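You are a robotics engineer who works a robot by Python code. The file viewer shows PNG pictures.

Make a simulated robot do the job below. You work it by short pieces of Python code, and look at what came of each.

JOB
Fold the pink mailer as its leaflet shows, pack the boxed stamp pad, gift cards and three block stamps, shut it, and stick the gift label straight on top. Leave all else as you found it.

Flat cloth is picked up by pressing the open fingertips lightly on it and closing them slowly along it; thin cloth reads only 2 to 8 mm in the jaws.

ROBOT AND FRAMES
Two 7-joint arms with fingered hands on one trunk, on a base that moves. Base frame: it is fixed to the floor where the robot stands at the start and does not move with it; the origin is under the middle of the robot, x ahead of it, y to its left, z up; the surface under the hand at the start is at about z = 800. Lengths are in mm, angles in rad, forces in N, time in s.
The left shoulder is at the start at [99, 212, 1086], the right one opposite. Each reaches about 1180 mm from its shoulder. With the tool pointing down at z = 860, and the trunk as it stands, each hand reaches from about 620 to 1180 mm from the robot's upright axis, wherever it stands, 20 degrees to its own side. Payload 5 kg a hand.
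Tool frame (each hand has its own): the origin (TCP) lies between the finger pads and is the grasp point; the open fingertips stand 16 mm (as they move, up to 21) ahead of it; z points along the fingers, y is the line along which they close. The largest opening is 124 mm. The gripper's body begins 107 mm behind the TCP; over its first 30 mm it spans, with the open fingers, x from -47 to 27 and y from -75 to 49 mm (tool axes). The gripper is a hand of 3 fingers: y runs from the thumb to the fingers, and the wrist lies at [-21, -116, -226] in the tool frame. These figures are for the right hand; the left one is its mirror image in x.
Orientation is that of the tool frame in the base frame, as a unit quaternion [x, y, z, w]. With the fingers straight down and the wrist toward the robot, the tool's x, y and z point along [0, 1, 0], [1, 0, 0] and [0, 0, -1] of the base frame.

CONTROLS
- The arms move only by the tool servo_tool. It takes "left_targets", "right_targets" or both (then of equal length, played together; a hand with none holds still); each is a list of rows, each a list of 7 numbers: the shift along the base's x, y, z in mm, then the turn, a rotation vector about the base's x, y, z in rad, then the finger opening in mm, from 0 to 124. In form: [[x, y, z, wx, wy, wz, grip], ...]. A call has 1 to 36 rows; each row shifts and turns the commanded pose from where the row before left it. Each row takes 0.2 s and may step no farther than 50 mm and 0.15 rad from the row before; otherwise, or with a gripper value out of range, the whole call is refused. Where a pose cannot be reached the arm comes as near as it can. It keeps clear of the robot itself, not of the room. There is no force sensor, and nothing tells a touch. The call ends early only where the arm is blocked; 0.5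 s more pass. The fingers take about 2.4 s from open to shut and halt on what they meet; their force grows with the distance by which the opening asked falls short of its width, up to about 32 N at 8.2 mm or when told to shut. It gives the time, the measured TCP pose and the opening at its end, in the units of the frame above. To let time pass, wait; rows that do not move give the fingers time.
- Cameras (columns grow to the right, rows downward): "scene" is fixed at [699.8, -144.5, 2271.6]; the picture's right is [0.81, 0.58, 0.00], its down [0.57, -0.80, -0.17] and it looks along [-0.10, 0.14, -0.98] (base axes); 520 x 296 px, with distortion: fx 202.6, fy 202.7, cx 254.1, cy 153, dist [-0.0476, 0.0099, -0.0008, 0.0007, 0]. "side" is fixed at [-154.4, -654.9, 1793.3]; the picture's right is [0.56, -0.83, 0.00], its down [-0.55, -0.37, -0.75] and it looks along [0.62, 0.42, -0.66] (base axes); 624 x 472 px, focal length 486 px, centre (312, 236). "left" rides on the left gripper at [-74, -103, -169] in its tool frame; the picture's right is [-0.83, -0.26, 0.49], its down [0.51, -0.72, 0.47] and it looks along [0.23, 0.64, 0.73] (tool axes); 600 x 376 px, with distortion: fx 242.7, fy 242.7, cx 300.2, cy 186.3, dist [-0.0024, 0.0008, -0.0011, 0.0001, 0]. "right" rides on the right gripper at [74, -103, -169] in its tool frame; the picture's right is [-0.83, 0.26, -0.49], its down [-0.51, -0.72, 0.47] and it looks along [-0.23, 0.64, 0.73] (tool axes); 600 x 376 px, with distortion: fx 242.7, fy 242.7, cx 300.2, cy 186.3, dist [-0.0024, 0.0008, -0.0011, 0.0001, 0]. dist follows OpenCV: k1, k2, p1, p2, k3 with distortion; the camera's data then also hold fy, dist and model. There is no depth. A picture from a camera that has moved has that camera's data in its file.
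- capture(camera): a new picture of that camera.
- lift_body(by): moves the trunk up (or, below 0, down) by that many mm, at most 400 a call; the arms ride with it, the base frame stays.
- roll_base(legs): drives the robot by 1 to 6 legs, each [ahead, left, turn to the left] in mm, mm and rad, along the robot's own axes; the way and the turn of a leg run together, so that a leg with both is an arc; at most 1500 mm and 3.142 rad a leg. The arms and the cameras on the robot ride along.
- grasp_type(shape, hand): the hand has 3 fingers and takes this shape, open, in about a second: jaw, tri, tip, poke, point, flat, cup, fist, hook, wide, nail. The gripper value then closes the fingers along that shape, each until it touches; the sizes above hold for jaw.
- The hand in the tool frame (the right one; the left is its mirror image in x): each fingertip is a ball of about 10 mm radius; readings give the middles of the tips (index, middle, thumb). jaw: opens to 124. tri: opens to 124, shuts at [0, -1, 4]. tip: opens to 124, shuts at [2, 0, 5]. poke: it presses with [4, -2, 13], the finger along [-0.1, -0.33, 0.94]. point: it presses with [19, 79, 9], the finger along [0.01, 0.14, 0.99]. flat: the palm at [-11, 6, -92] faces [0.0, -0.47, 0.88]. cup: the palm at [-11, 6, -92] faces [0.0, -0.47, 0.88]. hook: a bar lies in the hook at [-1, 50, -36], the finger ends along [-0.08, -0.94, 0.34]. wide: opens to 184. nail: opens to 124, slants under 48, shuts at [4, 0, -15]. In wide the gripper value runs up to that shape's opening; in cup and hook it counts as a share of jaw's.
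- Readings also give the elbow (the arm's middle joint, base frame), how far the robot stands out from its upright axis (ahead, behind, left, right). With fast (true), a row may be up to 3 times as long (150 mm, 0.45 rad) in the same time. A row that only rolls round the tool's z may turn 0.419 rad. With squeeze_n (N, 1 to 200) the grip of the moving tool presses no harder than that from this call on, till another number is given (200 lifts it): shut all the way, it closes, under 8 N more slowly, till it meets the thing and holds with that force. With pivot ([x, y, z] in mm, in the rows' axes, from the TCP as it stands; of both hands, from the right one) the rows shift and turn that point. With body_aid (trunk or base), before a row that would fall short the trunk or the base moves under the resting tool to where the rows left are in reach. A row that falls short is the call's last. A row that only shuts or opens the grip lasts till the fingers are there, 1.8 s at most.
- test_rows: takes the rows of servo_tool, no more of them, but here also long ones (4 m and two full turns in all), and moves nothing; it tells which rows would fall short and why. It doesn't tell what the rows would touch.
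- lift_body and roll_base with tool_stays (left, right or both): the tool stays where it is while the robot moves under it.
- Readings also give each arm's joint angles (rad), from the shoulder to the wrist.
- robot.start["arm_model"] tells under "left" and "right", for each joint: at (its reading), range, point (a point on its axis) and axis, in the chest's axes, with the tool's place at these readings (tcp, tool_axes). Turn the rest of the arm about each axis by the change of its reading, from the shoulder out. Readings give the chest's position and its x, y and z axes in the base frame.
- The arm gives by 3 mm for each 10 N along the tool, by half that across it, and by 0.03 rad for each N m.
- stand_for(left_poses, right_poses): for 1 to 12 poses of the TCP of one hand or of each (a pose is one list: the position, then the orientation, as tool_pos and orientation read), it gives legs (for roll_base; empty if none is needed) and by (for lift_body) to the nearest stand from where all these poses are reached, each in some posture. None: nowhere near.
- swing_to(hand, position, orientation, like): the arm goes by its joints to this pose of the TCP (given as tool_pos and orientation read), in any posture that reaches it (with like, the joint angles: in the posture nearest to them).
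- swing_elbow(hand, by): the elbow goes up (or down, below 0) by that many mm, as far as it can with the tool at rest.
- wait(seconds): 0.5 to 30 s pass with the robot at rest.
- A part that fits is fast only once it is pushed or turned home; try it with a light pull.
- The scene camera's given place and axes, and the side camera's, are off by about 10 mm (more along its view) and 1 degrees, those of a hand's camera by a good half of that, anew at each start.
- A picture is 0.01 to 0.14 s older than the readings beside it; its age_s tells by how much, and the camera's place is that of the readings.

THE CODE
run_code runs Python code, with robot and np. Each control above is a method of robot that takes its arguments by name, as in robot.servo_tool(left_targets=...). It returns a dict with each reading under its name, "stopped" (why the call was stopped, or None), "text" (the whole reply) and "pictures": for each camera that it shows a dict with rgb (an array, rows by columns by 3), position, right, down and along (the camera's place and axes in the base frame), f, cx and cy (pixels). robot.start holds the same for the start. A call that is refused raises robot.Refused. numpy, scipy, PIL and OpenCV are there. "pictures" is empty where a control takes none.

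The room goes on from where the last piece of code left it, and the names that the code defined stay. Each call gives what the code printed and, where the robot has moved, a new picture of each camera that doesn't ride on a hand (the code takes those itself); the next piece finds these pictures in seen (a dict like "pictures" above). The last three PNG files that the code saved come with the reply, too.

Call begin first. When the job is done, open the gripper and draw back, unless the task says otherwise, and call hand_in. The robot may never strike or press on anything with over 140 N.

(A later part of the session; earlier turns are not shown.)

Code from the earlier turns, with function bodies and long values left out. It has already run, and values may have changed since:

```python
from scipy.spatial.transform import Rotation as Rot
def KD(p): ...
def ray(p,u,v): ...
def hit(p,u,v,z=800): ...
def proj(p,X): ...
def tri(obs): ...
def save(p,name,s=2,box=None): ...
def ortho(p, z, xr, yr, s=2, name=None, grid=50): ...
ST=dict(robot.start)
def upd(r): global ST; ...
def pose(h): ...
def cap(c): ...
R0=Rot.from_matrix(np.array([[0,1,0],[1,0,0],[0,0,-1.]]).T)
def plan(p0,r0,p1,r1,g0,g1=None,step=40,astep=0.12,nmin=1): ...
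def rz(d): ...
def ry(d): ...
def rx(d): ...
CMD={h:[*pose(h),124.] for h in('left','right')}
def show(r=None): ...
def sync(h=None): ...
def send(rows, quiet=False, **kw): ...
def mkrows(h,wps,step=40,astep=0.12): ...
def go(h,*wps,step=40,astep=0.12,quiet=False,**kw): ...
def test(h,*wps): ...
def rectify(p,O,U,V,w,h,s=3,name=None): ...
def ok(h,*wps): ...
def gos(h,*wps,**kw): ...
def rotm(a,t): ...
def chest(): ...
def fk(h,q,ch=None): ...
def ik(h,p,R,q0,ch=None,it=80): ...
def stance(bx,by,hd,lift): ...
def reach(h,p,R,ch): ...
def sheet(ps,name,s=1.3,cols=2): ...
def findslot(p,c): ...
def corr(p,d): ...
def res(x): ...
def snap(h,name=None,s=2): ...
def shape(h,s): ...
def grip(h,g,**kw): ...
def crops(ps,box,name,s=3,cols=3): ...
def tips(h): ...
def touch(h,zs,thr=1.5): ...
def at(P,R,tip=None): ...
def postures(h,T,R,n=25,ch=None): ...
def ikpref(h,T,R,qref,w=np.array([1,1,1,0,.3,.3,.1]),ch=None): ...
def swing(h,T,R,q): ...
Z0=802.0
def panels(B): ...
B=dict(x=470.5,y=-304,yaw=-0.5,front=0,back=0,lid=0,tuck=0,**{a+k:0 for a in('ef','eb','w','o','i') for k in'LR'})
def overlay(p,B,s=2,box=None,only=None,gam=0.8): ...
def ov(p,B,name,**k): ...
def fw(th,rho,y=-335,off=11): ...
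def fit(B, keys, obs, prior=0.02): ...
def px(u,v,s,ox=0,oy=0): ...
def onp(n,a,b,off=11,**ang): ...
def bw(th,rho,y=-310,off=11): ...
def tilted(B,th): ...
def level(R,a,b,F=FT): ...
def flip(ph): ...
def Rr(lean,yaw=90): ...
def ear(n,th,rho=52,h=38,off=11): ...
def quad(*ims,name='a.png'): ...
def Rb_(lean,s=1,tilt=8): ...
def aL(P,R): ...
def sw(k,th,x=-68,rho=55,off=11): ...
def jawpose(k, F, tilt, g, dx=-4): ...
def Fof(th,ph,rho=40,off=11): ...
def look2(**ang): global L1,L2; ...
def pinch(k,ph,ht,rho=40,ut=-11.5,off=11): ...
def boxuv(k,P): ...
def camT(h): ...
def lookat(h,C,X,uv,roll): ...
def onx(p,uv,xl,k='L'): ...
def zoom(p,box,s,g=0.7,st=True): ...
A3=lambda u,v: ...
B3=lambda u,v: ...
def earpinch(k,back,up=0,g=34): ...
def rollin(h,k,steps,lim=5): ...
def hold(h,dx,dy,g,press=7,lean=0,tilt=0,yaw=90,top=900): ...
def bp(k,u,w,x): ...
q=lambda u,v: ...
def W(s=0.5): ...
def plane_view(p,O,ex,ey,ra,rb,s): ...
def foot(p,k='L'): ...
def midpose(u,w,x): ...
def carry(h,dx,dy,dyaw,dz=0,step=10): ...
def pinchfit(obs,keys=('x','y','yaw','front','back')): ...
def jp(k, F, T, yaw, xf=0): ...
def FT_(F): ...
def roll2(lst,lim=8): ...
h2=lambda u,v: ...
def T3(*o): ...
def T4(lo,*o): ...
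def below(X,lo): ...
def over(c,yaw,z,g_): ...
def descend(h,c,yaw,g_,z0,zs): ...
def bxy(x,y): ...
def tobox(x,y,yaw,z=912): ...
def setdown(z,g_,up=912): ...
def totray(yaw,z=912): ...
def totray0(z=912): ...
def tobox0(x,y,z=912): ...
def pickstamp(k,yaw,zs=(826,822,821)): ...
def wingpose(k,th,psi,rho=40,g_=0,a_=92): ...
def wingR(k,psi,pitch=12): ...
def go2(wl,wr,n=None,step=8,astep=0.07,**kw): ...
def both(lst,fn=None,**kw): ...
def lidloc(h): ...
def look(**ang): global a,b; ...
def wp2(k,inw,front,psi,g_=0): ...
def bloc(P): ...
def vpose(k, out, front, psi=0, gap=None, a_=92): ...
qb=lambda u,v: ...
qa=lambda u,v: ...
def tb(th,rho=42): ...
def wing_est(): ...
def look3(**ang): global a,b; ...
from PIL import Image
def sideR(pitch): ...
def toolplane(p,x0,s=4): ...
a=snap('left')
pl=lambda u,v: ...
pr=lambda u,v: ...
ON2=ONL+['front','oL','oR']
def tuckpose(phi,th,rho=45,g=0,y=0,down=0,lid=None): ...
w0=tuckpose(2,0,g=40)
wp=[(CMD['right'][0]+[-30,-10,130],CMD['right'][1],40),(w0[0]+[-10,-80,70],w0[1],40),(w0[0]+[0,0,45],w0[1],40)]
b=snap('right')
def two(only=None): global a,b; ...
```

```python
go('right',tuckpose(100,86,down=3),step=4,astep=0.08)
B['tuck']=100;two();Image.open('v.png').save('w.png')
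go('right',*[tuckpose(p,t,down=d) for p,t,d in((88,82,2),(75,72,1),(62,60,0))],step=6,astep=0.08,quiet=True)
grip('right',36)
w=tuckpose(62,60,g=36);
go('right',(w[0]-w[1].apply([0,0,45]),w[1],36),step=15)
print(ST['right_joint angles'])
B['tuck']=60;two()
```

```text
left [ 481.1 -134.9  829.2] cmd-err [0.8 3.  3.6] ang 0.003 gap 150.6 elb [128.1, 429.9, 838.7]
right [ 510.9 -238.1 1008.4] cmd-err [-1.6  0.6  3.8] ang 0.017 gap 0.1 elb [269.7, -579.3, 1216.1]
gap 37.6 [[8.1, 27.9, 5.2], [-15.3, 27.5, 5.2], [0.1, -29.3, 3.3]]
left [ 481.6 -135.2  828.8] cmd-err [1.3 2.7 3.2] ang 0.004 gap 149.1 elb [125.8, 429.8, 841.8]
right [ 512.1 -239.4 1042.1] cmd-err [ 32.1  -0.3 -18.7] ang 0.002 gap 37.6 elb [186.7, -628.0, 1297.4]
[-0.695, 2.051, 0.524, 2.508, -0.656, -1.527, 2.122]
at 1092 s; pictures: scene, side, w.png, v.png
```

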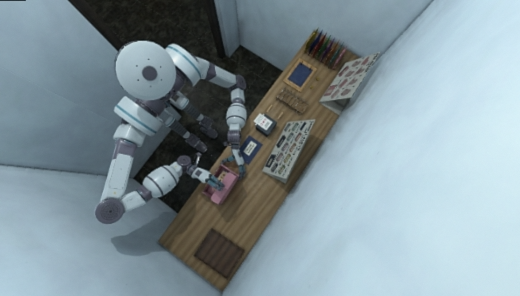

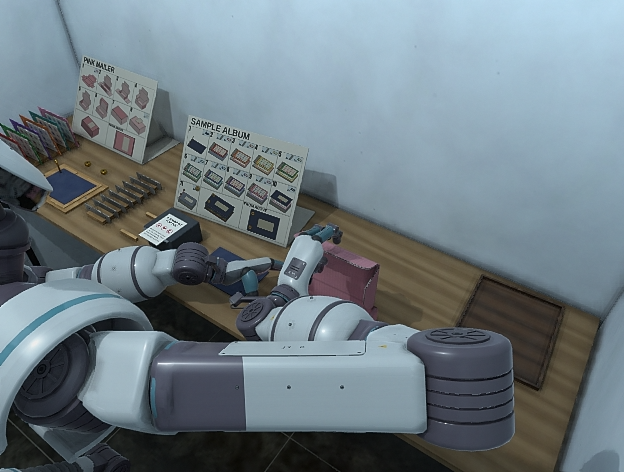

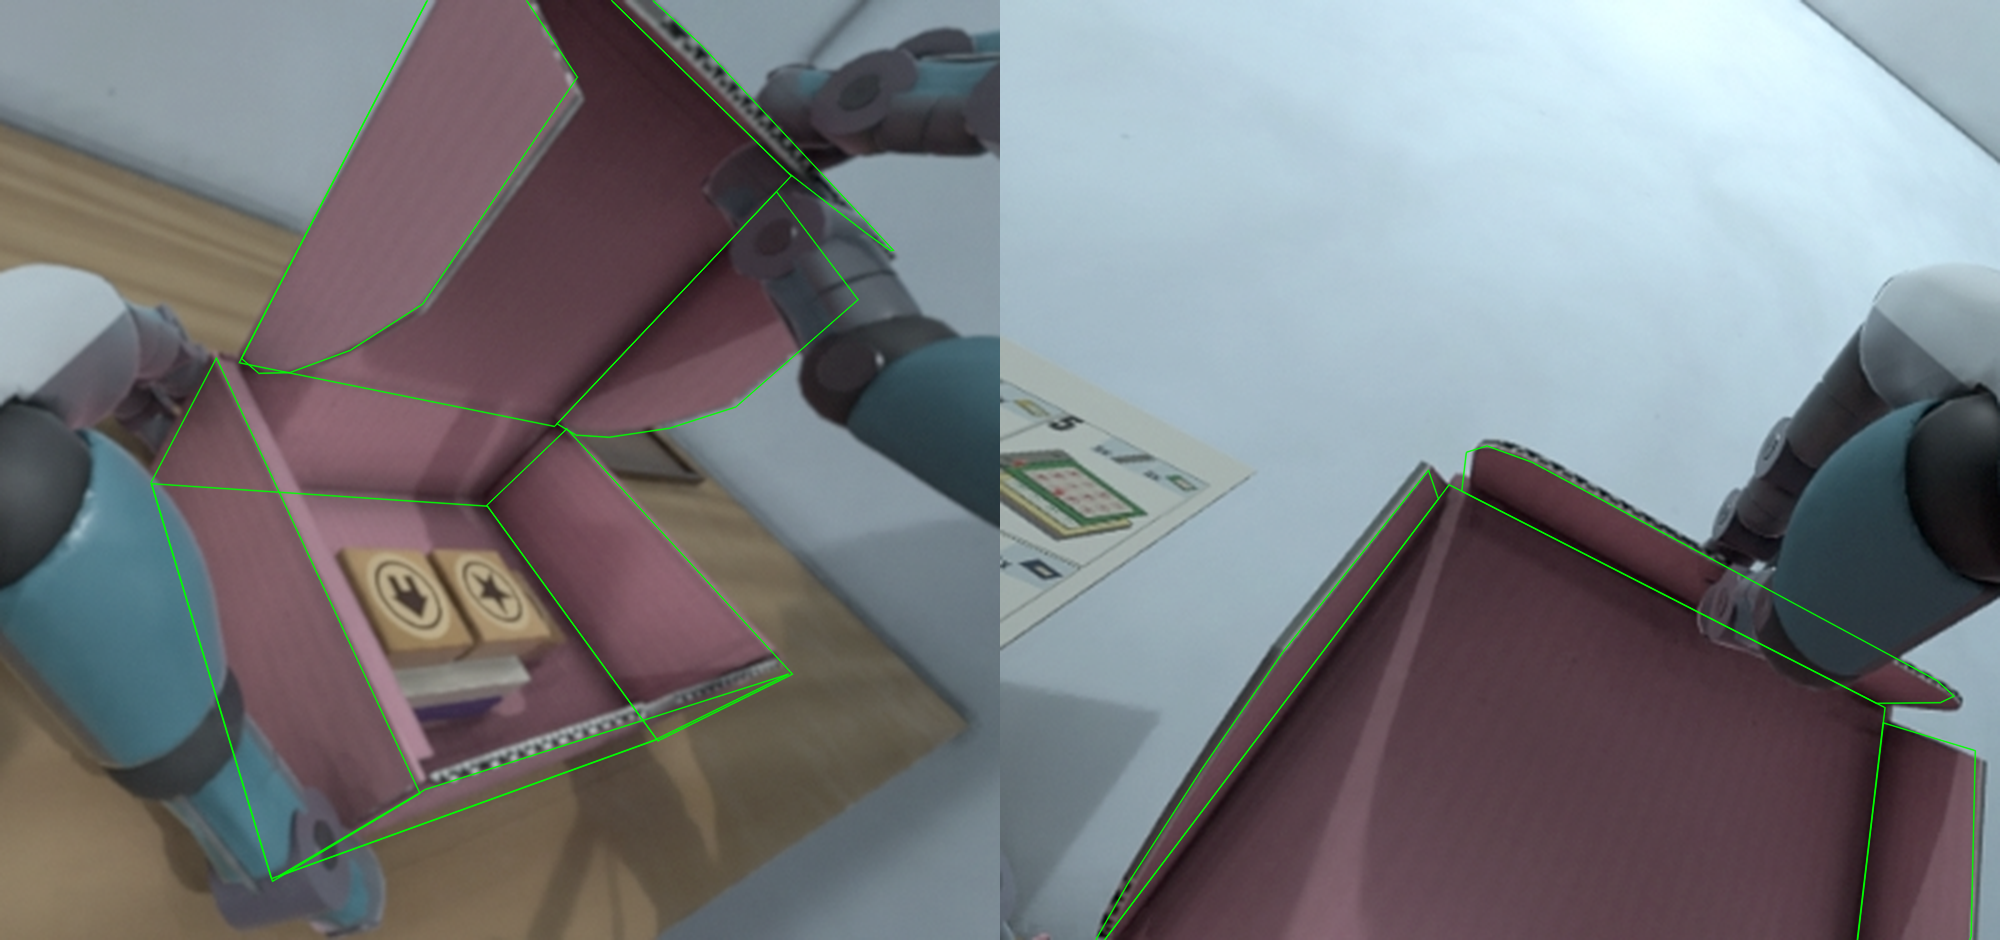

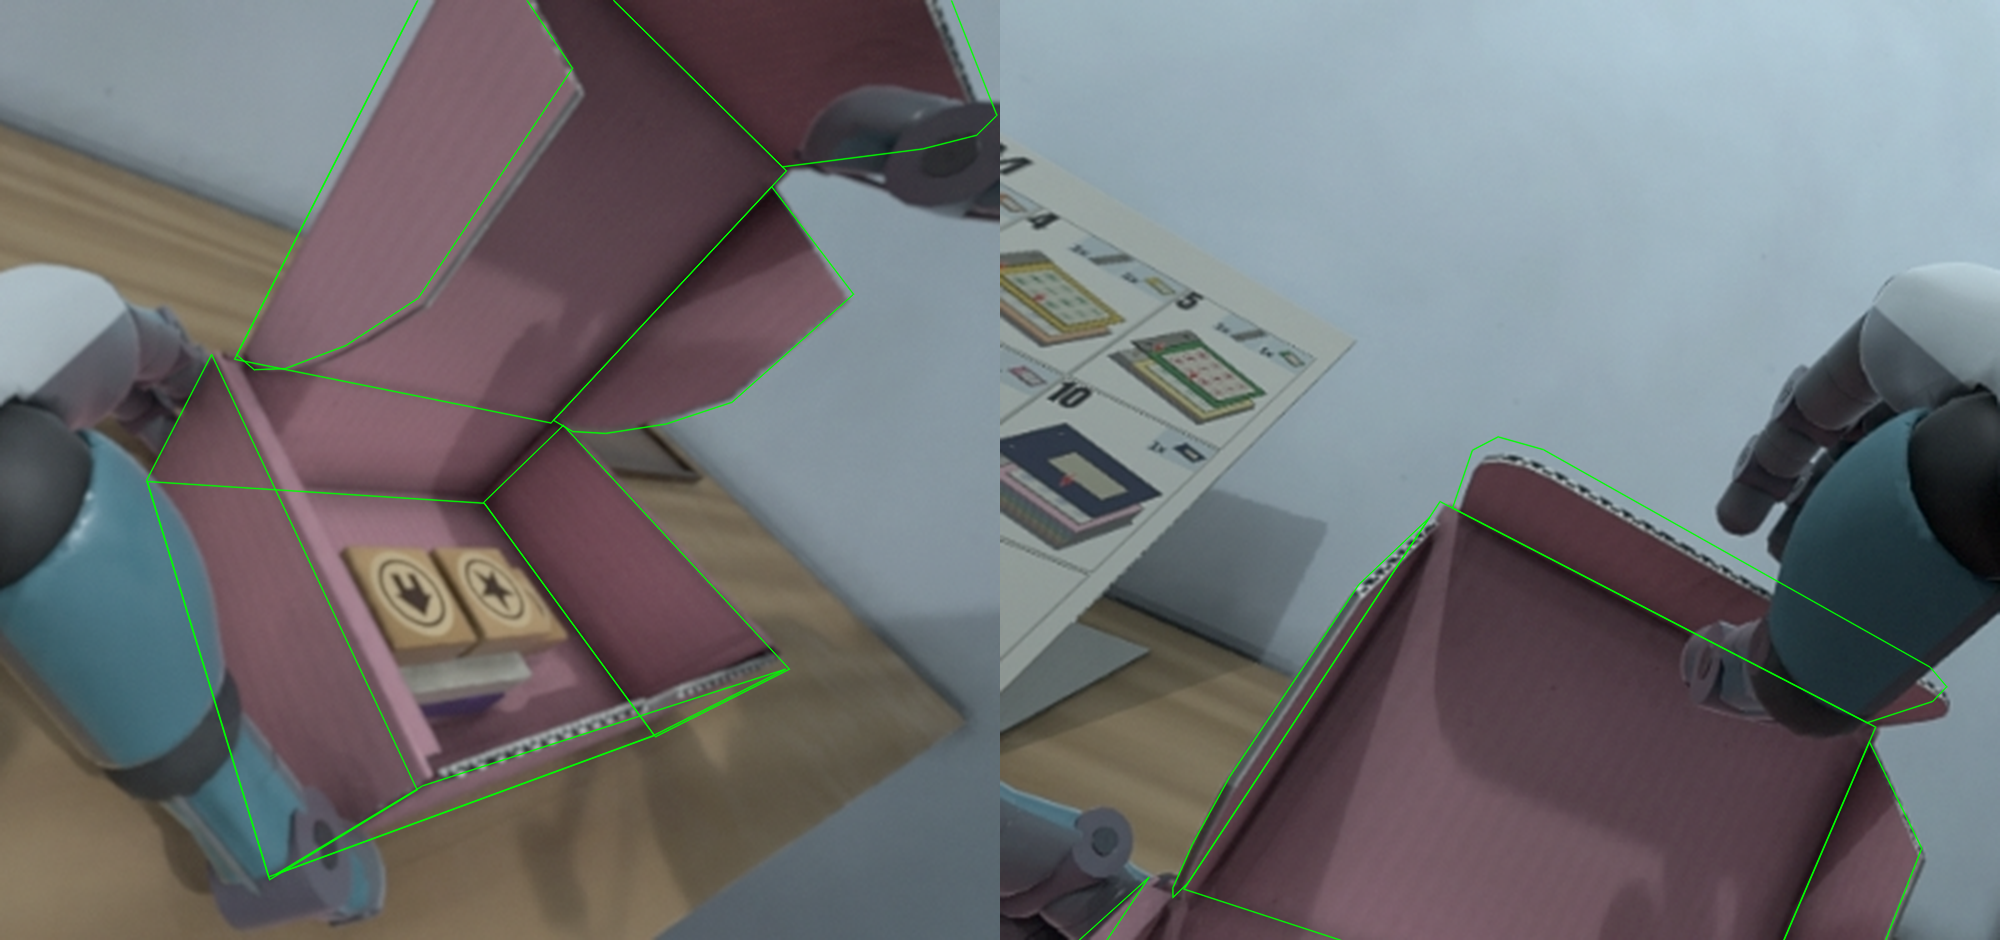

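```python
sync('right')
P,R=pose('right')
go('right',(P+[0,0,0],R,70))
print(ST['right_joint angles'])
print(ok('right',(P+[-22,0,18],ry(10)*R,70),(P+[-40,0,45],ry(22)*R,70),(P+[-40,0,80],ry(40)*R,70)))
print(lidloc('right'))
```

```text
left [ 481.4 -135.3  829.1] cmd-err [1.1 2.6 3.5] ang 0.005 gap 147.0 elb [124.0, 427.2, 841.9]
right [ 512.1 -239.7 1041.9] cmd-err [ 0.  -0.3 -0.2] ang 0.002 gap 67.2 elb [186.7, -628.0, 1297.4]
[-0.693, 2.051, 0.524, 2.508, -0.656, -1.525, 2.122]
right hand would fall short: row 1, 2, 3 (row 1: joint 4 at its end (1 is at the shoulder); short by 29.0 mm and 0.175 rad; the last pose is in reach with the trunk moved by -100.0 mm; with body_aid the robot looks for a place from which the rows are in reach)
right fingertips at the last pose, as now bent (base frame): [[515.0, -229.0, 1132.0], [515.0, -254.0, 1132.0], [430.0, -239.0, 1103.0]]
False
[[207.4   7.8  25.7]
 [207.7 -17.   26.3]
 [127.4  -0.1  69.2]]
at 1093 s; pictures: scene, side
```

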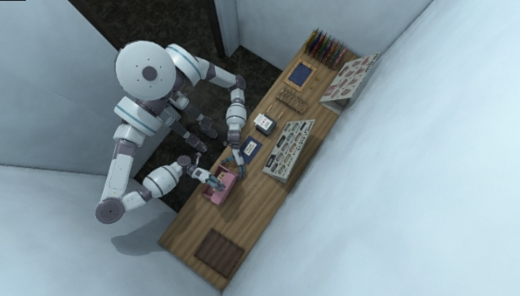

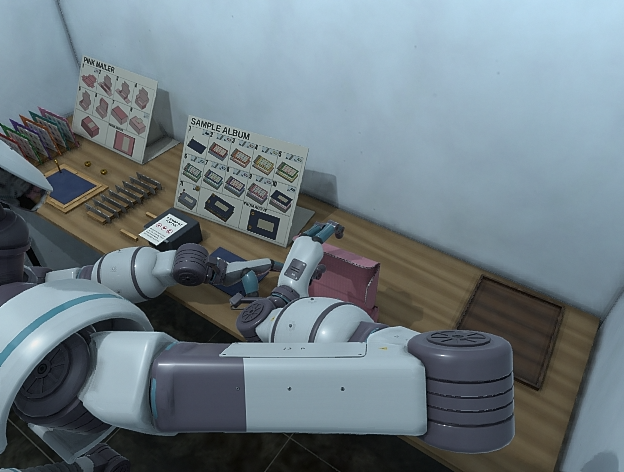

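```python
grip('left',184,squeeze_n=200)
P,R=pose('left')
go('left',(CMD['left'][0]+[0,35,20],CMD['left'][1],184),(CMD['left'][0]+[0,70,70],CMD['left'][1],184),step=15)
print({k:ST[k] for k in ST if k not in('pictures','text') and not k.startswith(('left','right'))})
r=upd(robot.roll_base(legs=[[-45,0,0]]));print(r['stopped']);sync();show()
r=upd(robot.lift_body(by=70));print(r['stopped']);sync();show()
print({k:ST[k] for k in ST if k not in('pictures','text') and not k.startswith(('left','right'))})
two()
```

```text
gap 183.2 [[-8.9, 101.1, -18.7], [15.0, 100.9, -18.5], [0.2, -102.4, -19.3]]
left [479.3 -65.6 899.6] cmd-err [-1.   2.3  4. ] ang 0.004 gap 183.2 elb [136.2, 494.0, 890.2]
right [ 512.  -239.6 1042.1] cmd-err [-0.1 -0.2  0. ] ang 0.000 gap 67.2 elb [185.9, -628.8, 1292.7]
{'stopped': None, 't': 1096.5, 'trunk travel left (down, up)': [-426.0, 137.0], 'robot x, y, heading': [-120.7, -2.4, 0.002], 'stands out': [721.0, 261.0, 590.0, 718.0], 'chest position': [-60.5, -1.0, 1241.0], 'chest axes': [[0.8845, -0.0001, -0.4664], [0.0, 1.0, -0.0001], [0.4664, 0.0001, 0.8845]], 'arm_model': {'left': {'at': [2.05739, 0.37455, -0.99047, 1.99299, 0.94003, -2.0101, 1.25297], 'range': [[-1.15192, 2.96706], [-0.40143, 2.56563], [-2.56563, 2.56563], [0.03491, 2.51327], [-2.86234, 2.86234], [-2.00713, 2.00713], [-3.00197, 3.00197]], 'point': [[20.0, 127.9, 0.0], [20.0, 211.7, 0.0], [138.1, 264.2, 62.5], [414.1, 358.8, 230.7], [395.4, 237.8, 309.9], [298.0, -20.4, 428.3], [350.7, -20.4, 412.4]], 'axis': [[0.0, -1.0, 0.0], [-0.4676, 0.0, 0.884], [-0.8227, -0.3658, -0.4352], [0.5683, -0.5103, -0.6454], [0.3243, 0.8599, -0.3943], [-0.2755, -0.3129, -0.9089], [-0.957, -0.0006, 0.2902]], 'slides': [False, False, False, False, False, False, False], 'tcp': [524.5, -41.6, 314.5], 'tool_axes':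 [[-0.0007, 1.0, -0.0003], [0.8077, 0.0007, 0.5896], [0.5896, 0.0002, -0.8077]]}, 'right': {'at': [0.44244, 1.13167, 0.95382, 2.38778, 1.41948, -1.82788, 0.45256], 'range': [[-1.15192, 2.96706], [-0.40143, 2.56563], [-2.56563, 2.56563], [0.03491, 2.51327], [-2.86234, 2.86234], [-2.00713, 2.00713], [-3.00197, 3.00197]], 'point': [[20.0, -128.0, 0.0], [20.0, -211.7, 0.0], [46.1, -341.6, -55.1], [114.5, -657.2, -151.0], [125.6, -628.8, -8.4], [128.3, -501.9, 263.8], [180.9, -501.8, 247.8]], 'axis': [[0.0, -1.0, 0.0], [-0.9037, 0.0, -0.4282], [0.182, -0.9051, -0.3842], [-0.9613, -0.246, 0.124], [0.0088, 0.4227, 0.9062], [0.1272, -0.8994, 0.4182], [0.957, 0.0005, -0.29]], 'slides': [False, False, False, False, False, False, False], 'tcp': [354.8, -480.4, 149.9], 'tool_axes': [[-0.0005, 1.0, 0.0003], [0.8076, 0.0002, 0.5898], [0.5898, 0.0005, -0.8076]]}}, 'taken': ''}
None
left [436.4 -66.1 897.8] cmd-err [0. 0. 0.] ang 0.000 gap 183.2 elb [89.9, 495.1, 889.6]
right [ 468.5 -239.6 1040.7] cmd-err [0. 0. 0.] ang 0.000 gap 67.2 elb [139.2, -631.4, 1295.1]
None
left [436.3 -64.9 968.4] cmd-err [0. 0. 0.] ang 0.000 gap 183.2 elb [36.8, 437.7, 910.8]
right [ 468.3 -239.  1109.7] cmd-err [0. 0. 0.] ang 0.000 gap 67.0 elb [111.9, -636.2, 1339.0]
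{'stopped': None, 't': 1099.5, 'trunk travel left (down, up)': [-496.0, 68.0], 'robot x, y, heading': [-157.5, 0.1, -0.0], 'stands out': [721.0, 260.0, 528.0, 724.0], 'chest position': [-129.2, 0.8, 1316.0], 'chest axes': [[0.9384, 0.0001, -0.3455], [-0.0001, 1.0, -0.0001], [0.3455, 0.0001, 0.9384]], 'arm_model': {'left': {'at': [2.05739, 0.37455, -0.99047, 1.99299, 0.94003, -2.0101, 1.25297], 'range': [[-1.15192, 2.96706], [-0.40143, 2.56563], [-2.56563, 2.56563], [0.03491, 2.51327], [-2.86234, 2.86234], [-2.00713, 2.00713], [-3.00197, 3.00197]], 'point': [[20.0, 127.9, 0.0], [20.0, 211.7, 0.0], [138.1, 264.2, 62.5], [414.1, 358.8, 230.7], [395.4, 237.8, 309.9], [298.0, -20.4, 428.3], [350.7, -20.4, 412.4]], 'axis': [[0.0, -1.0, 0.0], [-0.4676, 0.0, 0.884], [-0.8227, -0.3658, -0.4352], [0.5683, -0.5103, -0.6454], [0.3243, 0.8599, -0.3943], [-0.2755, -0.3129, -0.9089], [-0.957, -0.0006, 0.2902]], 'slides': [False, False, False, False, False, False, False], 'tcp': [524.5, -41.6, 314.5], 'tool_axes': [[-0.0007, 1.0, -0.0003], [0.8077, 0.0007, 0.5896], [0.5896, 0.0002, -0.8077]]}, 'right': {'at': [0.44244, 1.13167, 0.95382, 2.38778, 1.41948, -1.82788, 0.45256], 'range': [[-1.15192, 2.96706], [-0.40143, 2.56563], [-2.56563, 2.56563], [0.03491, 2.51327], [-2.86234, 2.86234], [-2.00713, 2.00713], [-3.00197, 3.00197]], 'point': [[20.0, -128.0, 0.0], [20.0, -211.7, 0.0], [46.1, -341.6, -55.1], [114.5, -657.2, -151.0], [125.6, -628.8, -8.4], [128.3, -501.9, 263.8], [180.9, -501.8, 247.8]], 'axis': [[0.0, -1.0, 0.0], [-0.9037, 0.0, -0.4282], [0.182, -0.9051, -0.3842], [-0.9613, -0.246, 0.124], [0.0088, 0.4227, 0.9062], [0.1272, -0.8994, 0.4182], [0.957, 0.0005, -0.29]], 'slides': [False, False, False, False, False, False, False], 'tcp': [354.8, -480.4, 149.9], 'tool_axes': [[-0.0005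, 1.0, 0.0003], [0.8076, 0.0002, 0.5898], [0.5898, 0.0005, -0.8076]]}}, 'taken': ''}
at 1100 s; pictures: scene, side, v.png
```

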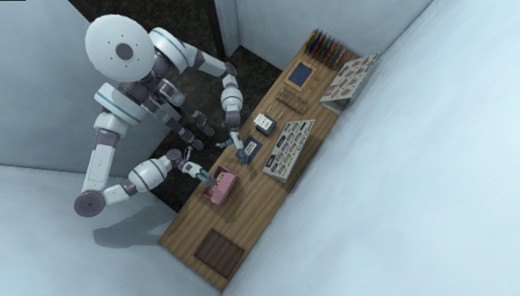

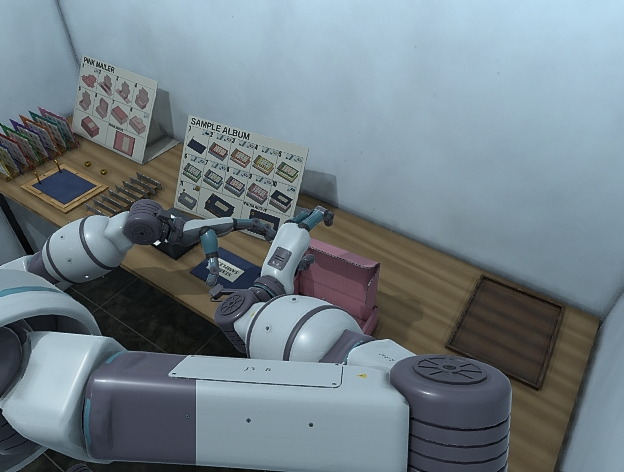

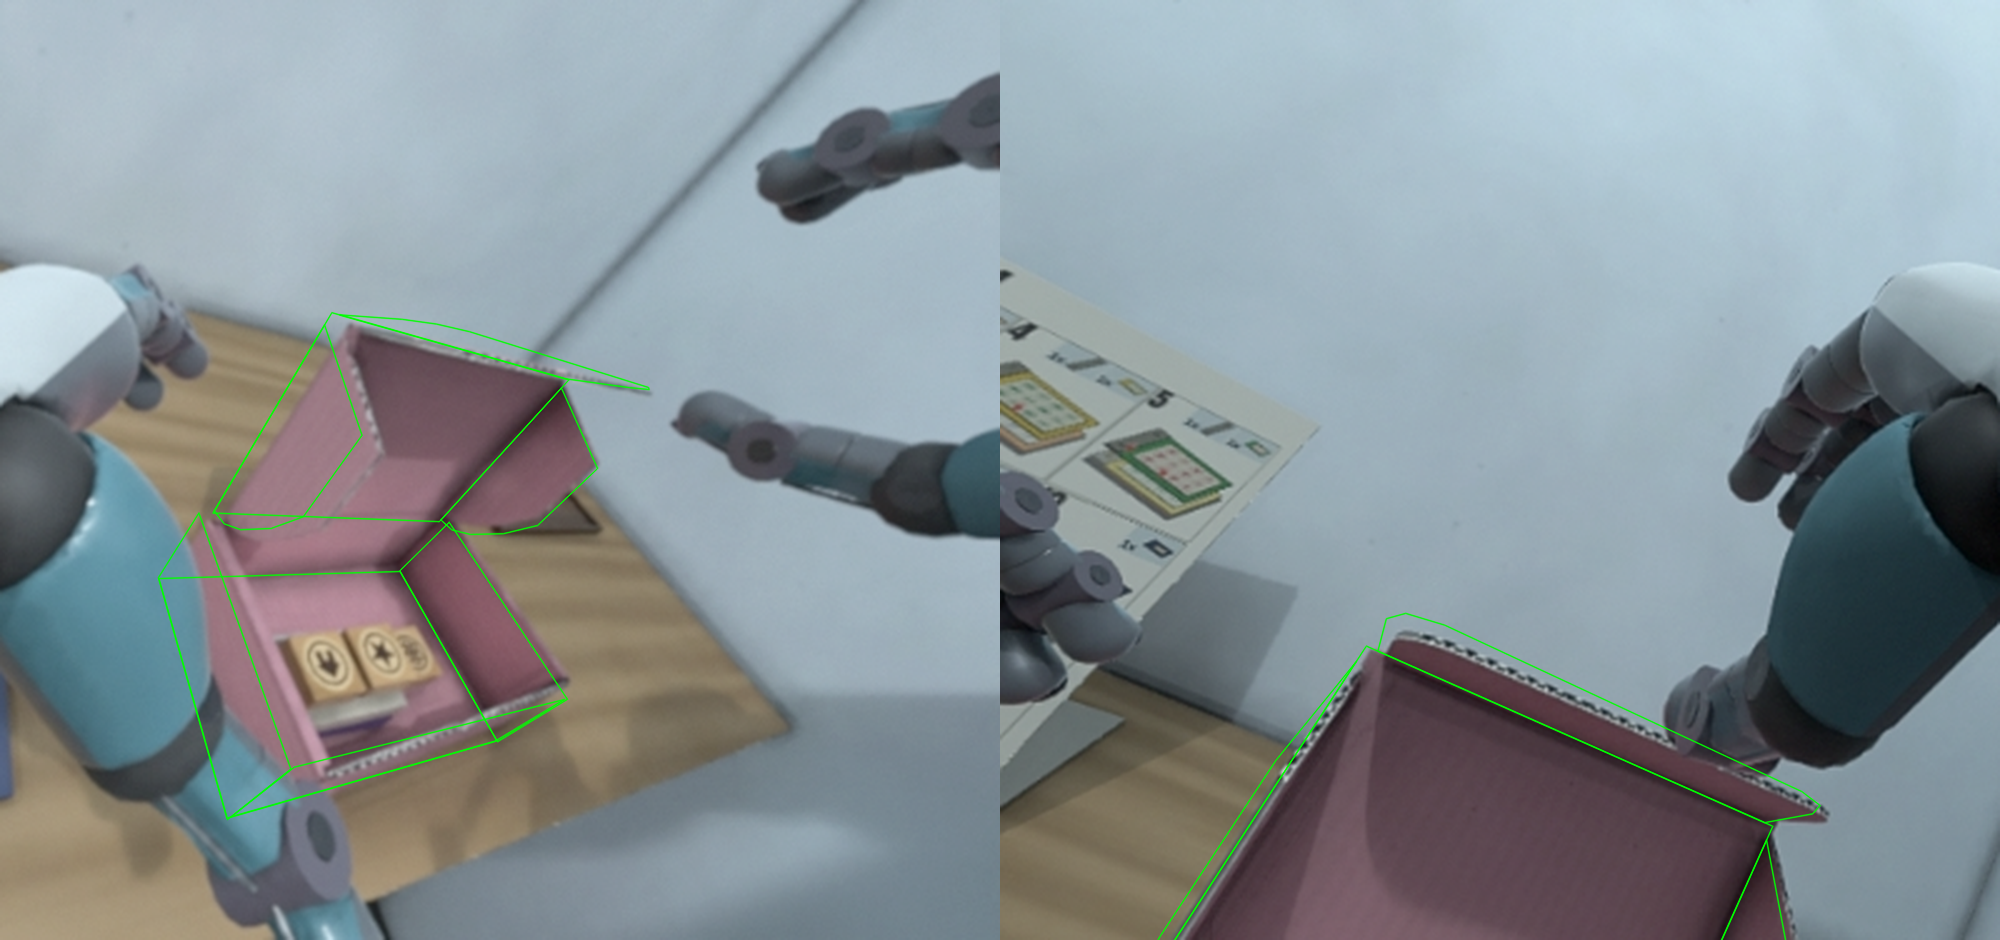

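```python
P,R=pose('right')
gos('right',(P+[10,0,30],ry(25)*R,90),([520,-245,1120],R0,110),step=25)
print(ST['right_joint angles'])
a=snap('left');b=snap('right')
Image.fromarray(np.hstack([overlay(a,None,4,box=(250,110,500,360)),overlay(b,None,4,box=(100,126,350,376))])).save('v.png')
```

```text
left [436.3 -66.1 967.2] cmd-err [ 0.  -1.2 -1.2] ang 0.003 gap 183.3 elb [38.7, 435.4, 914.2]
right [ 519.5 -245.1 1122.1] cmd-err [-0.5 -0.1  2.1] ang 0.010 gap 108.6 elb [129.5, -565.4, 1528.7]
[-0.396, 2.269, 0.621, 2.1, 1.216, -0.822, 1.309]
at 1102 s; pictures: scene, side, v.png
```

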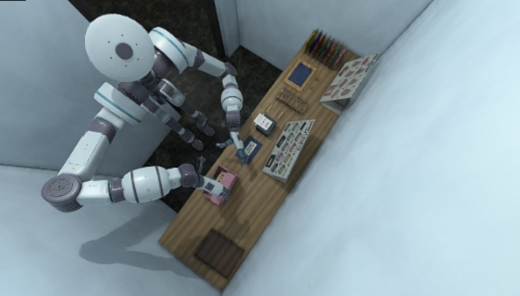

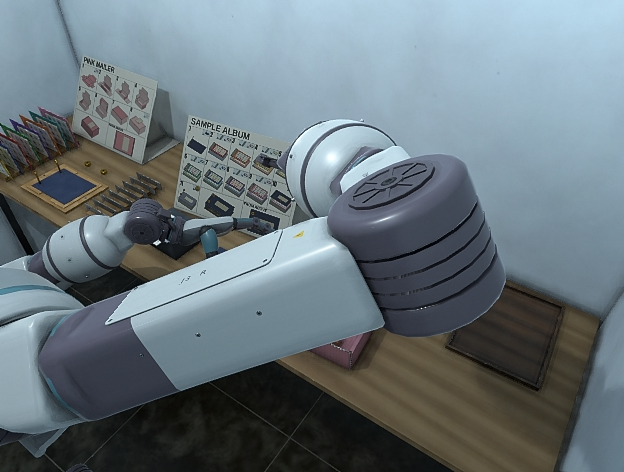

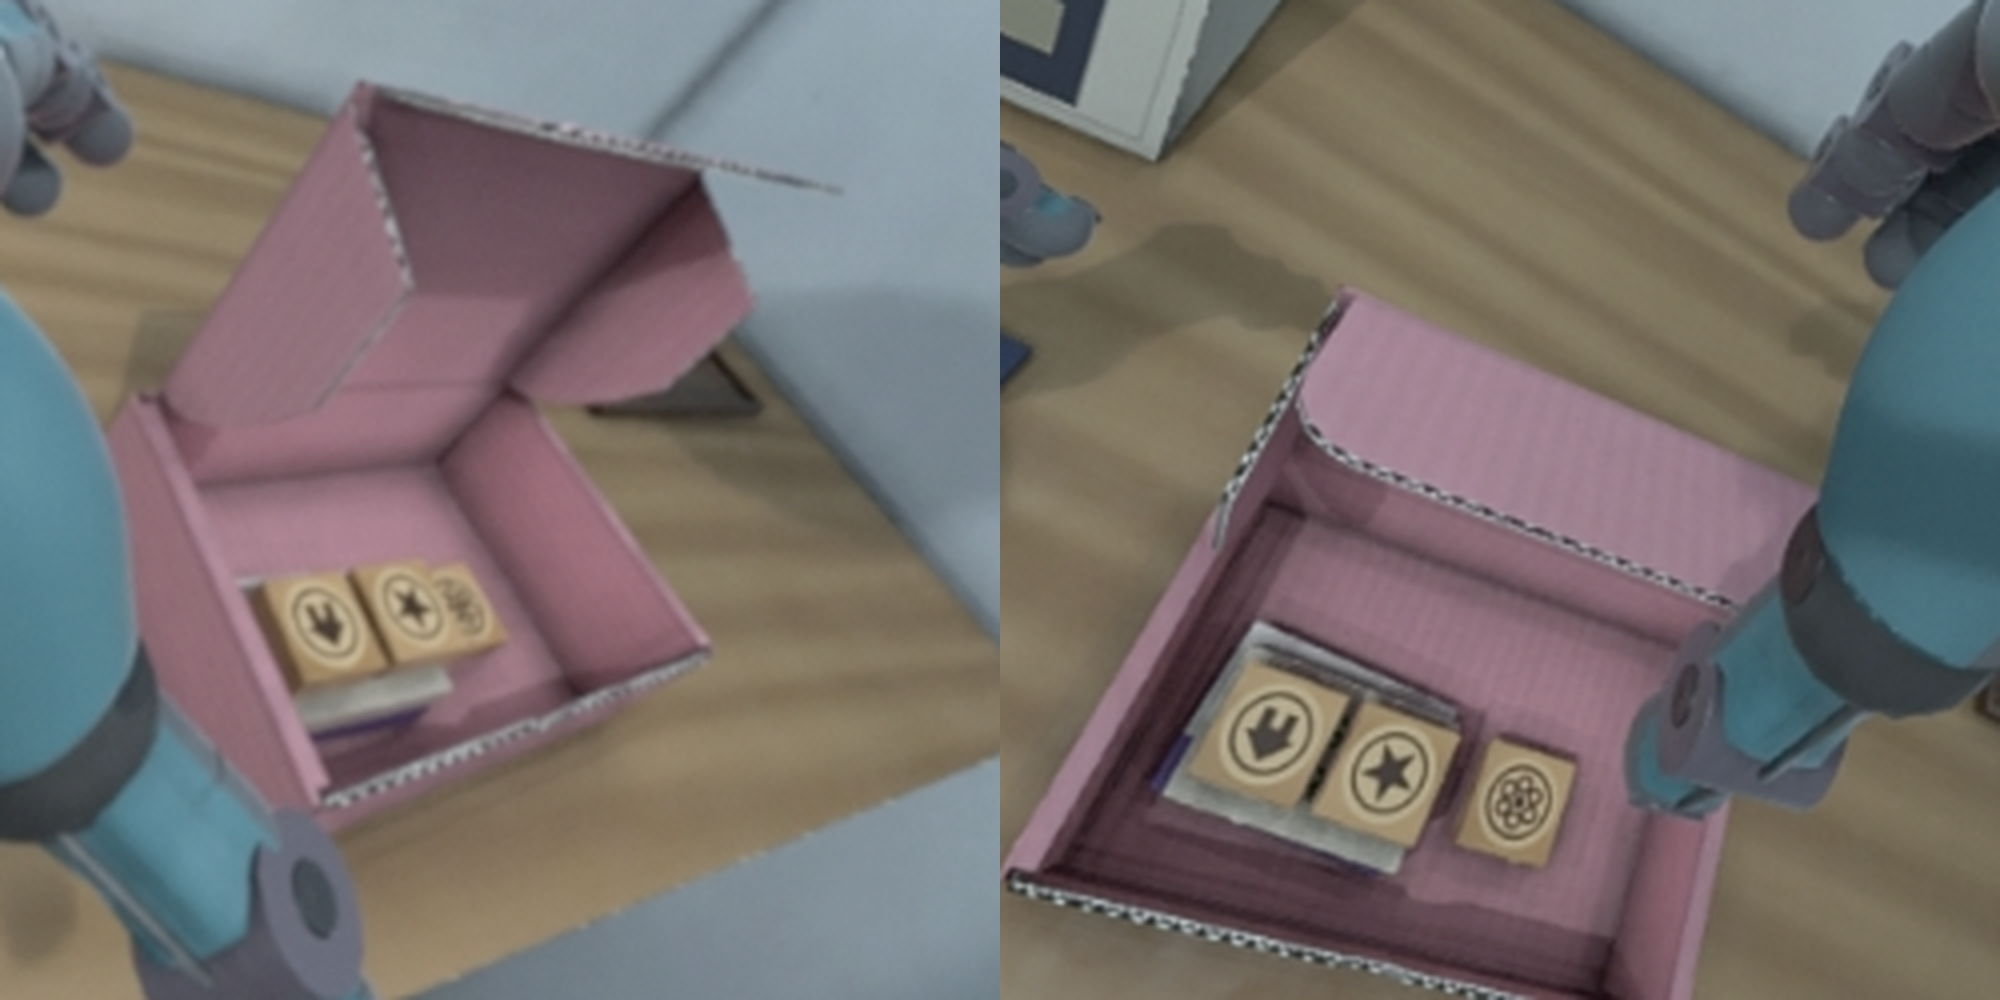

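```python
pl=lambda u,v:px(u,v,4,250,110);pr=lambda u,v:px(u-1000,v,4,100,126)
obs=[(a,'lid',(144,105),pl(365,85)),(a,'wL',(117,58),pl(411,287)),(a,'wL',(62,58),pl(320,405)),(a,'wR',(117,-58),pl(754,302)),(a,'wR',(62,-58),pl(670,388)),(a,'front',(-67.5,-113),pl(708,655)),(a,'front',(-67.5,113),pl(322,802)),(a,'lid',(0,105),pl(165,398)),
(a,'tuck',((62,-80),(62,80)),pl(700,162)),(b,'lid',(144,105),pr(1342,288)),(b,'front',(-67.5,113),pr(1010,880)),(b,'wL',(117,58),pr(1226,500)),(b,'tuck',((62,-80),(62,80)),pr(1520,525)),(b,'tuck',((62,-80),(62,80)),pr(1700,592)),(b,'lid',((144,105),(144,-105)),pr(1750,465)),(b,'front',((-67.5,113),(-67.5,-113)),pr(1350,965))]
fit(B,['x','y','yaw','wL','wR','lid','tuck','front'],obs)
Image.fromarray(np.hstack([overlay(a,B,4,box=(250,110,500,360),only=ON2),overlay(b,B,4,box=(100,126,350,376),only=ON2)])).save('v.png')
```

```text
{'x': 478.0, 'y': -250.6, 'yaw': 4.7, 'wL': 90.3, 'wR': 92.0, 'lid': -0.6, 'tuck': 64.3, 'front': 91.0} res [-1.5  0.2  0.4 -0.1 -1.3  2.1  1.3  0.6 -1.4  1.3  0.9  0.3  1.1  0.5 -0.8  0.7  0.3  0.3  0.1  0.3  0.   1.  -0.9 -0.4  0.1  0.1  1.3]
at 1102 s; pictures: v.png
```

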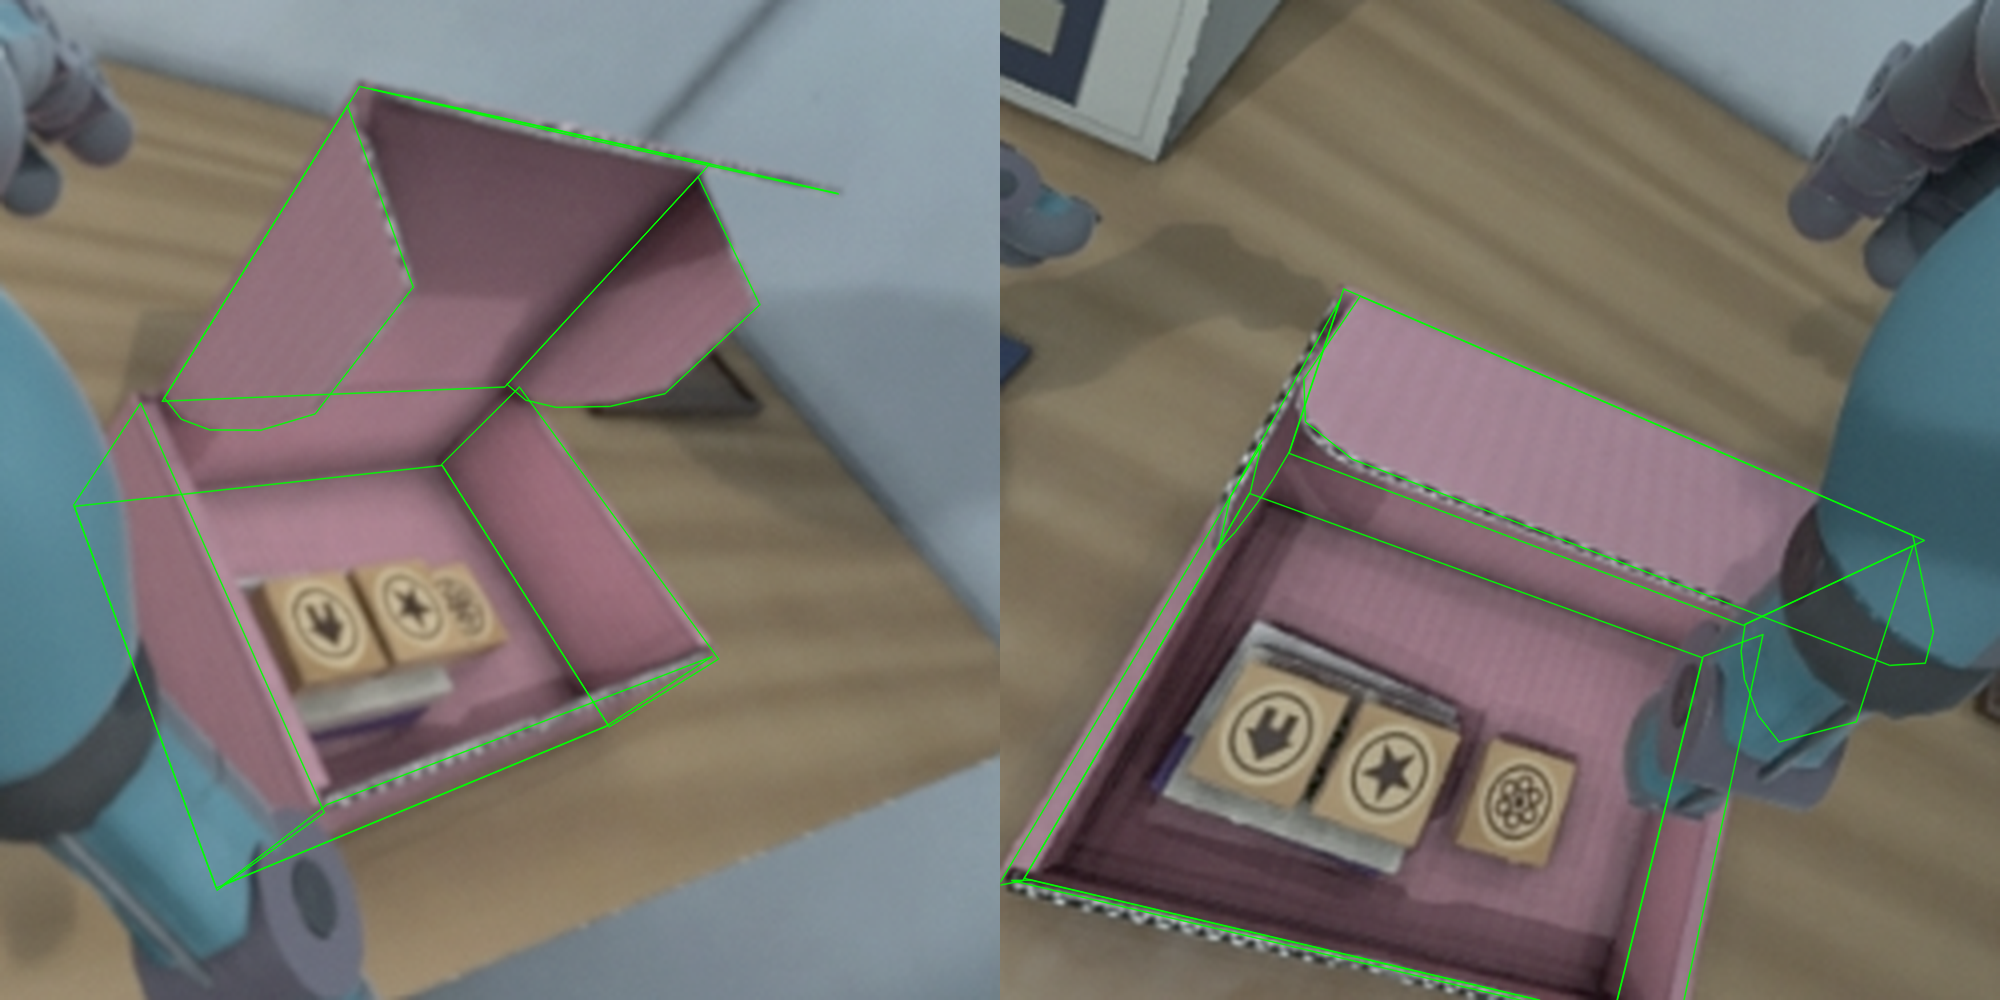

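```python
RB=rz(-40)*sideR(34)
Ib=bxy(87,55)+[0,0,Z0+40]
TB=Ib-RB.apply([-9,101,-18.8])
print(TB,bloc(TB+RB.apply([[-9,101,-19],[15,101,-19],[0,-102,-19],[-9,60,-100],[0,0,-92],[21,-116,-226]])))
ux=rz(B['yaw']).apply([1,0,0]);uy=rz(B['yaw']).apply([0,1,0])
lw=[(TB+15*ux+80*uy+[0,0,70],RB,184),(TB+15*ux+[0,0,5],RB,184),(TB,RB,184)]
print(lw[0][0],ok('left',*lw))
qq=np.array(ST['left_joint angles'])
for w in lw:
    q_,e,el=ikpref('left',w[0],w[1],qq);print(np.round(q_,2),round(e,1),np.round(fk('left',q_)[2][3:],0))
def vg(lid,phi,af=112,rho=36,y=15,sq=0):
    F=onp('lid',af,y,10.7,lid=lid);T=onp('tuck',rho,y,10.7,lid=lid,tuck=phi)
    yv=F-T;d=np.linalg.norm(yv);yv/=d;x=uy;z=np.cross(x,yv);R=Rot.from_matrix(np.c_[x,yv,z])
    return ((F+T)/2-4*z+3.5*x*0,R,d-20-sq)
def thh(R): z=R.apply([0,0,1]);return np.degrees(np.arctan2(z@ux,-z[2]))
for l,p in((46,64),(46,85),(50,106),(66,106),(72,106)):
    w=vg(l,p);print(l,p,w[0],round(thh(w[1]),1),round(w[2],1),'tip',bloc(onp('tuck',62,0,0,lid=l,tuck=p)),'thumb',bloc(onp('tuck',36,0,10.7,lid=l,tuck=p)))
```

```text
[ 471.6 -138.9  824. ] [[ 87.1  55.1  40.1]
 [ 95.7  65.4  20.2]
 [-65.2 189.5  32.7]
 [ 98.9 132.9  85.4]
 [ 51.9 170.3  73.5]
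 [ 42.  338.9 131. ]]
[480.  -57.9 894. ] True
[ 0.8  0.4 -0.6  1.6  1.5 -1.1  0.2] 0.0 [[ 119.  383.  925.]
 [ 252.  324.  930.]
 [ 500.  171. 1002.]
 [ 506.  122.  978.]]
[ 0.8  0.3 -0.6  1.5  1.4 -1.   0.1] 0.0 [[127. 318. 907.]
 [257. 254. 896.]
 [507.  92. 938.]
 [513.  43. 913.]]
[ 0.8  0.3 -0.6  1.5  1.4 -1.   0.1] 0.0 [[116. 323. 902.]
 [245. 256. 891.]
 [492.  90. 933.]
 [498.  41. 908.]]
46 64 [ 448.9 -238.   967.5] -11.7 49.0 tip [[-83.8   0.  150.1]] thumb [[-62.6  -0.  168.5]]
46 85 [ 449.6 -237.9  960.9] -0.5 44.6 tip [[-72.9  -0.  130.4]] thumb [[-59.6  -0.  155.2]]
50 106 [ 446.9 -238.1  947.9] 14.7 38.1 tip [[-58.6  -0.  106.6]] thumb [[-57.1  -0.  134.7]]
66 106 [ 429.4 -239.6  915.6] 30.7 38.1 tip [[-64.2  -0.   68. ]] thumb [[-70.5  -0.   95.4]]
72 106 [ 425.2 -239.9  902.5] 36.7 38.1 tip [[-63.5  -0.   53.3]] thumb [[-72.7  -0.   79.9]]
at 1102 s; pictures: scene, side
```

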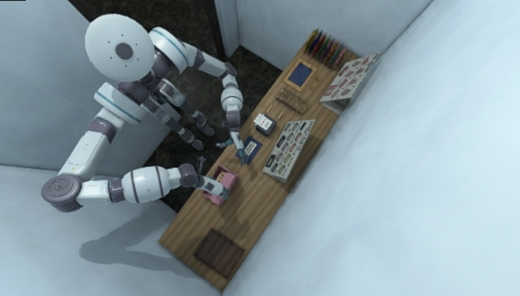

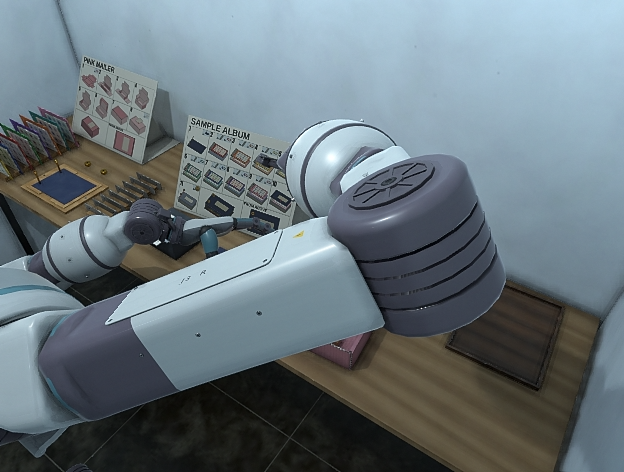

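```python
RB=rz(-43)*sideR(40)
Ib=bxy(88,55)+[0,0,Z0+42]
TB=Ib-RB.apply([-9,101,-18.8])
print(TB,bloc(TB+RB.apply([[-9,101,-19],[15,101,-19],[0,-102,-19],[-9,60,-100],[0,0,-92],[21,-116,-226]])))
lw=[(TB+15*ux+65*uy+[0,0,115],RB,184),(TB+18*ux+25*uy+[0,0,50],RB,184),(TB+14*ux+[0,0,3],RB,184)]
gos('left',*lw,step=20)
print(bloc(tips('left')),np.round(fk('left',np.array(ST['left_joint angles']))[2][3:],0))
def two(only=None):
    global a,b
    a=snap('left');b=snap('right')
    Image.fromarray(np.hstack([overlay(a,B,2.5,box=(200,0,600,376),only=only or ON2),overlay(b,B,2.5,box=(0,0,400,376),only=only or ON2)])).save('v.png')
two()
```

```text
[ 476.5 -132.7  825. ] [[ 88.1  55.1  42.1]
 [ 98.6  66.4  23.7]
 [-56.4 197.8  35.2]
 [100.4 128.5  94.2]
 [ 56.3 169.1  82.2]
 [ 50.7 333.2 152.2]]
left [ 490.9 -132.5  828.3] cmd-err [ 0.4 -0.9  0.3] ang 0.006 gap 183.3 elb [171.2, 359.8, 949.6]
right [ 519.  -245.2 1122.4] cmd-err [-1.  -0.2  2.4] ang 0.007 gap 108.6 elb [127.1, -565.6, 1528.4]
[[102.2  53.9  45.5]
 [112.6  65.2  27.2]
 [-42.2 197.4  38.2]] [[168. 361. 948.]
 [290. 283. 932.]
 [515.  86. 956.]
 [520.  39. 928.]]
at 1105 s; pictures: scene, side, v.png
```

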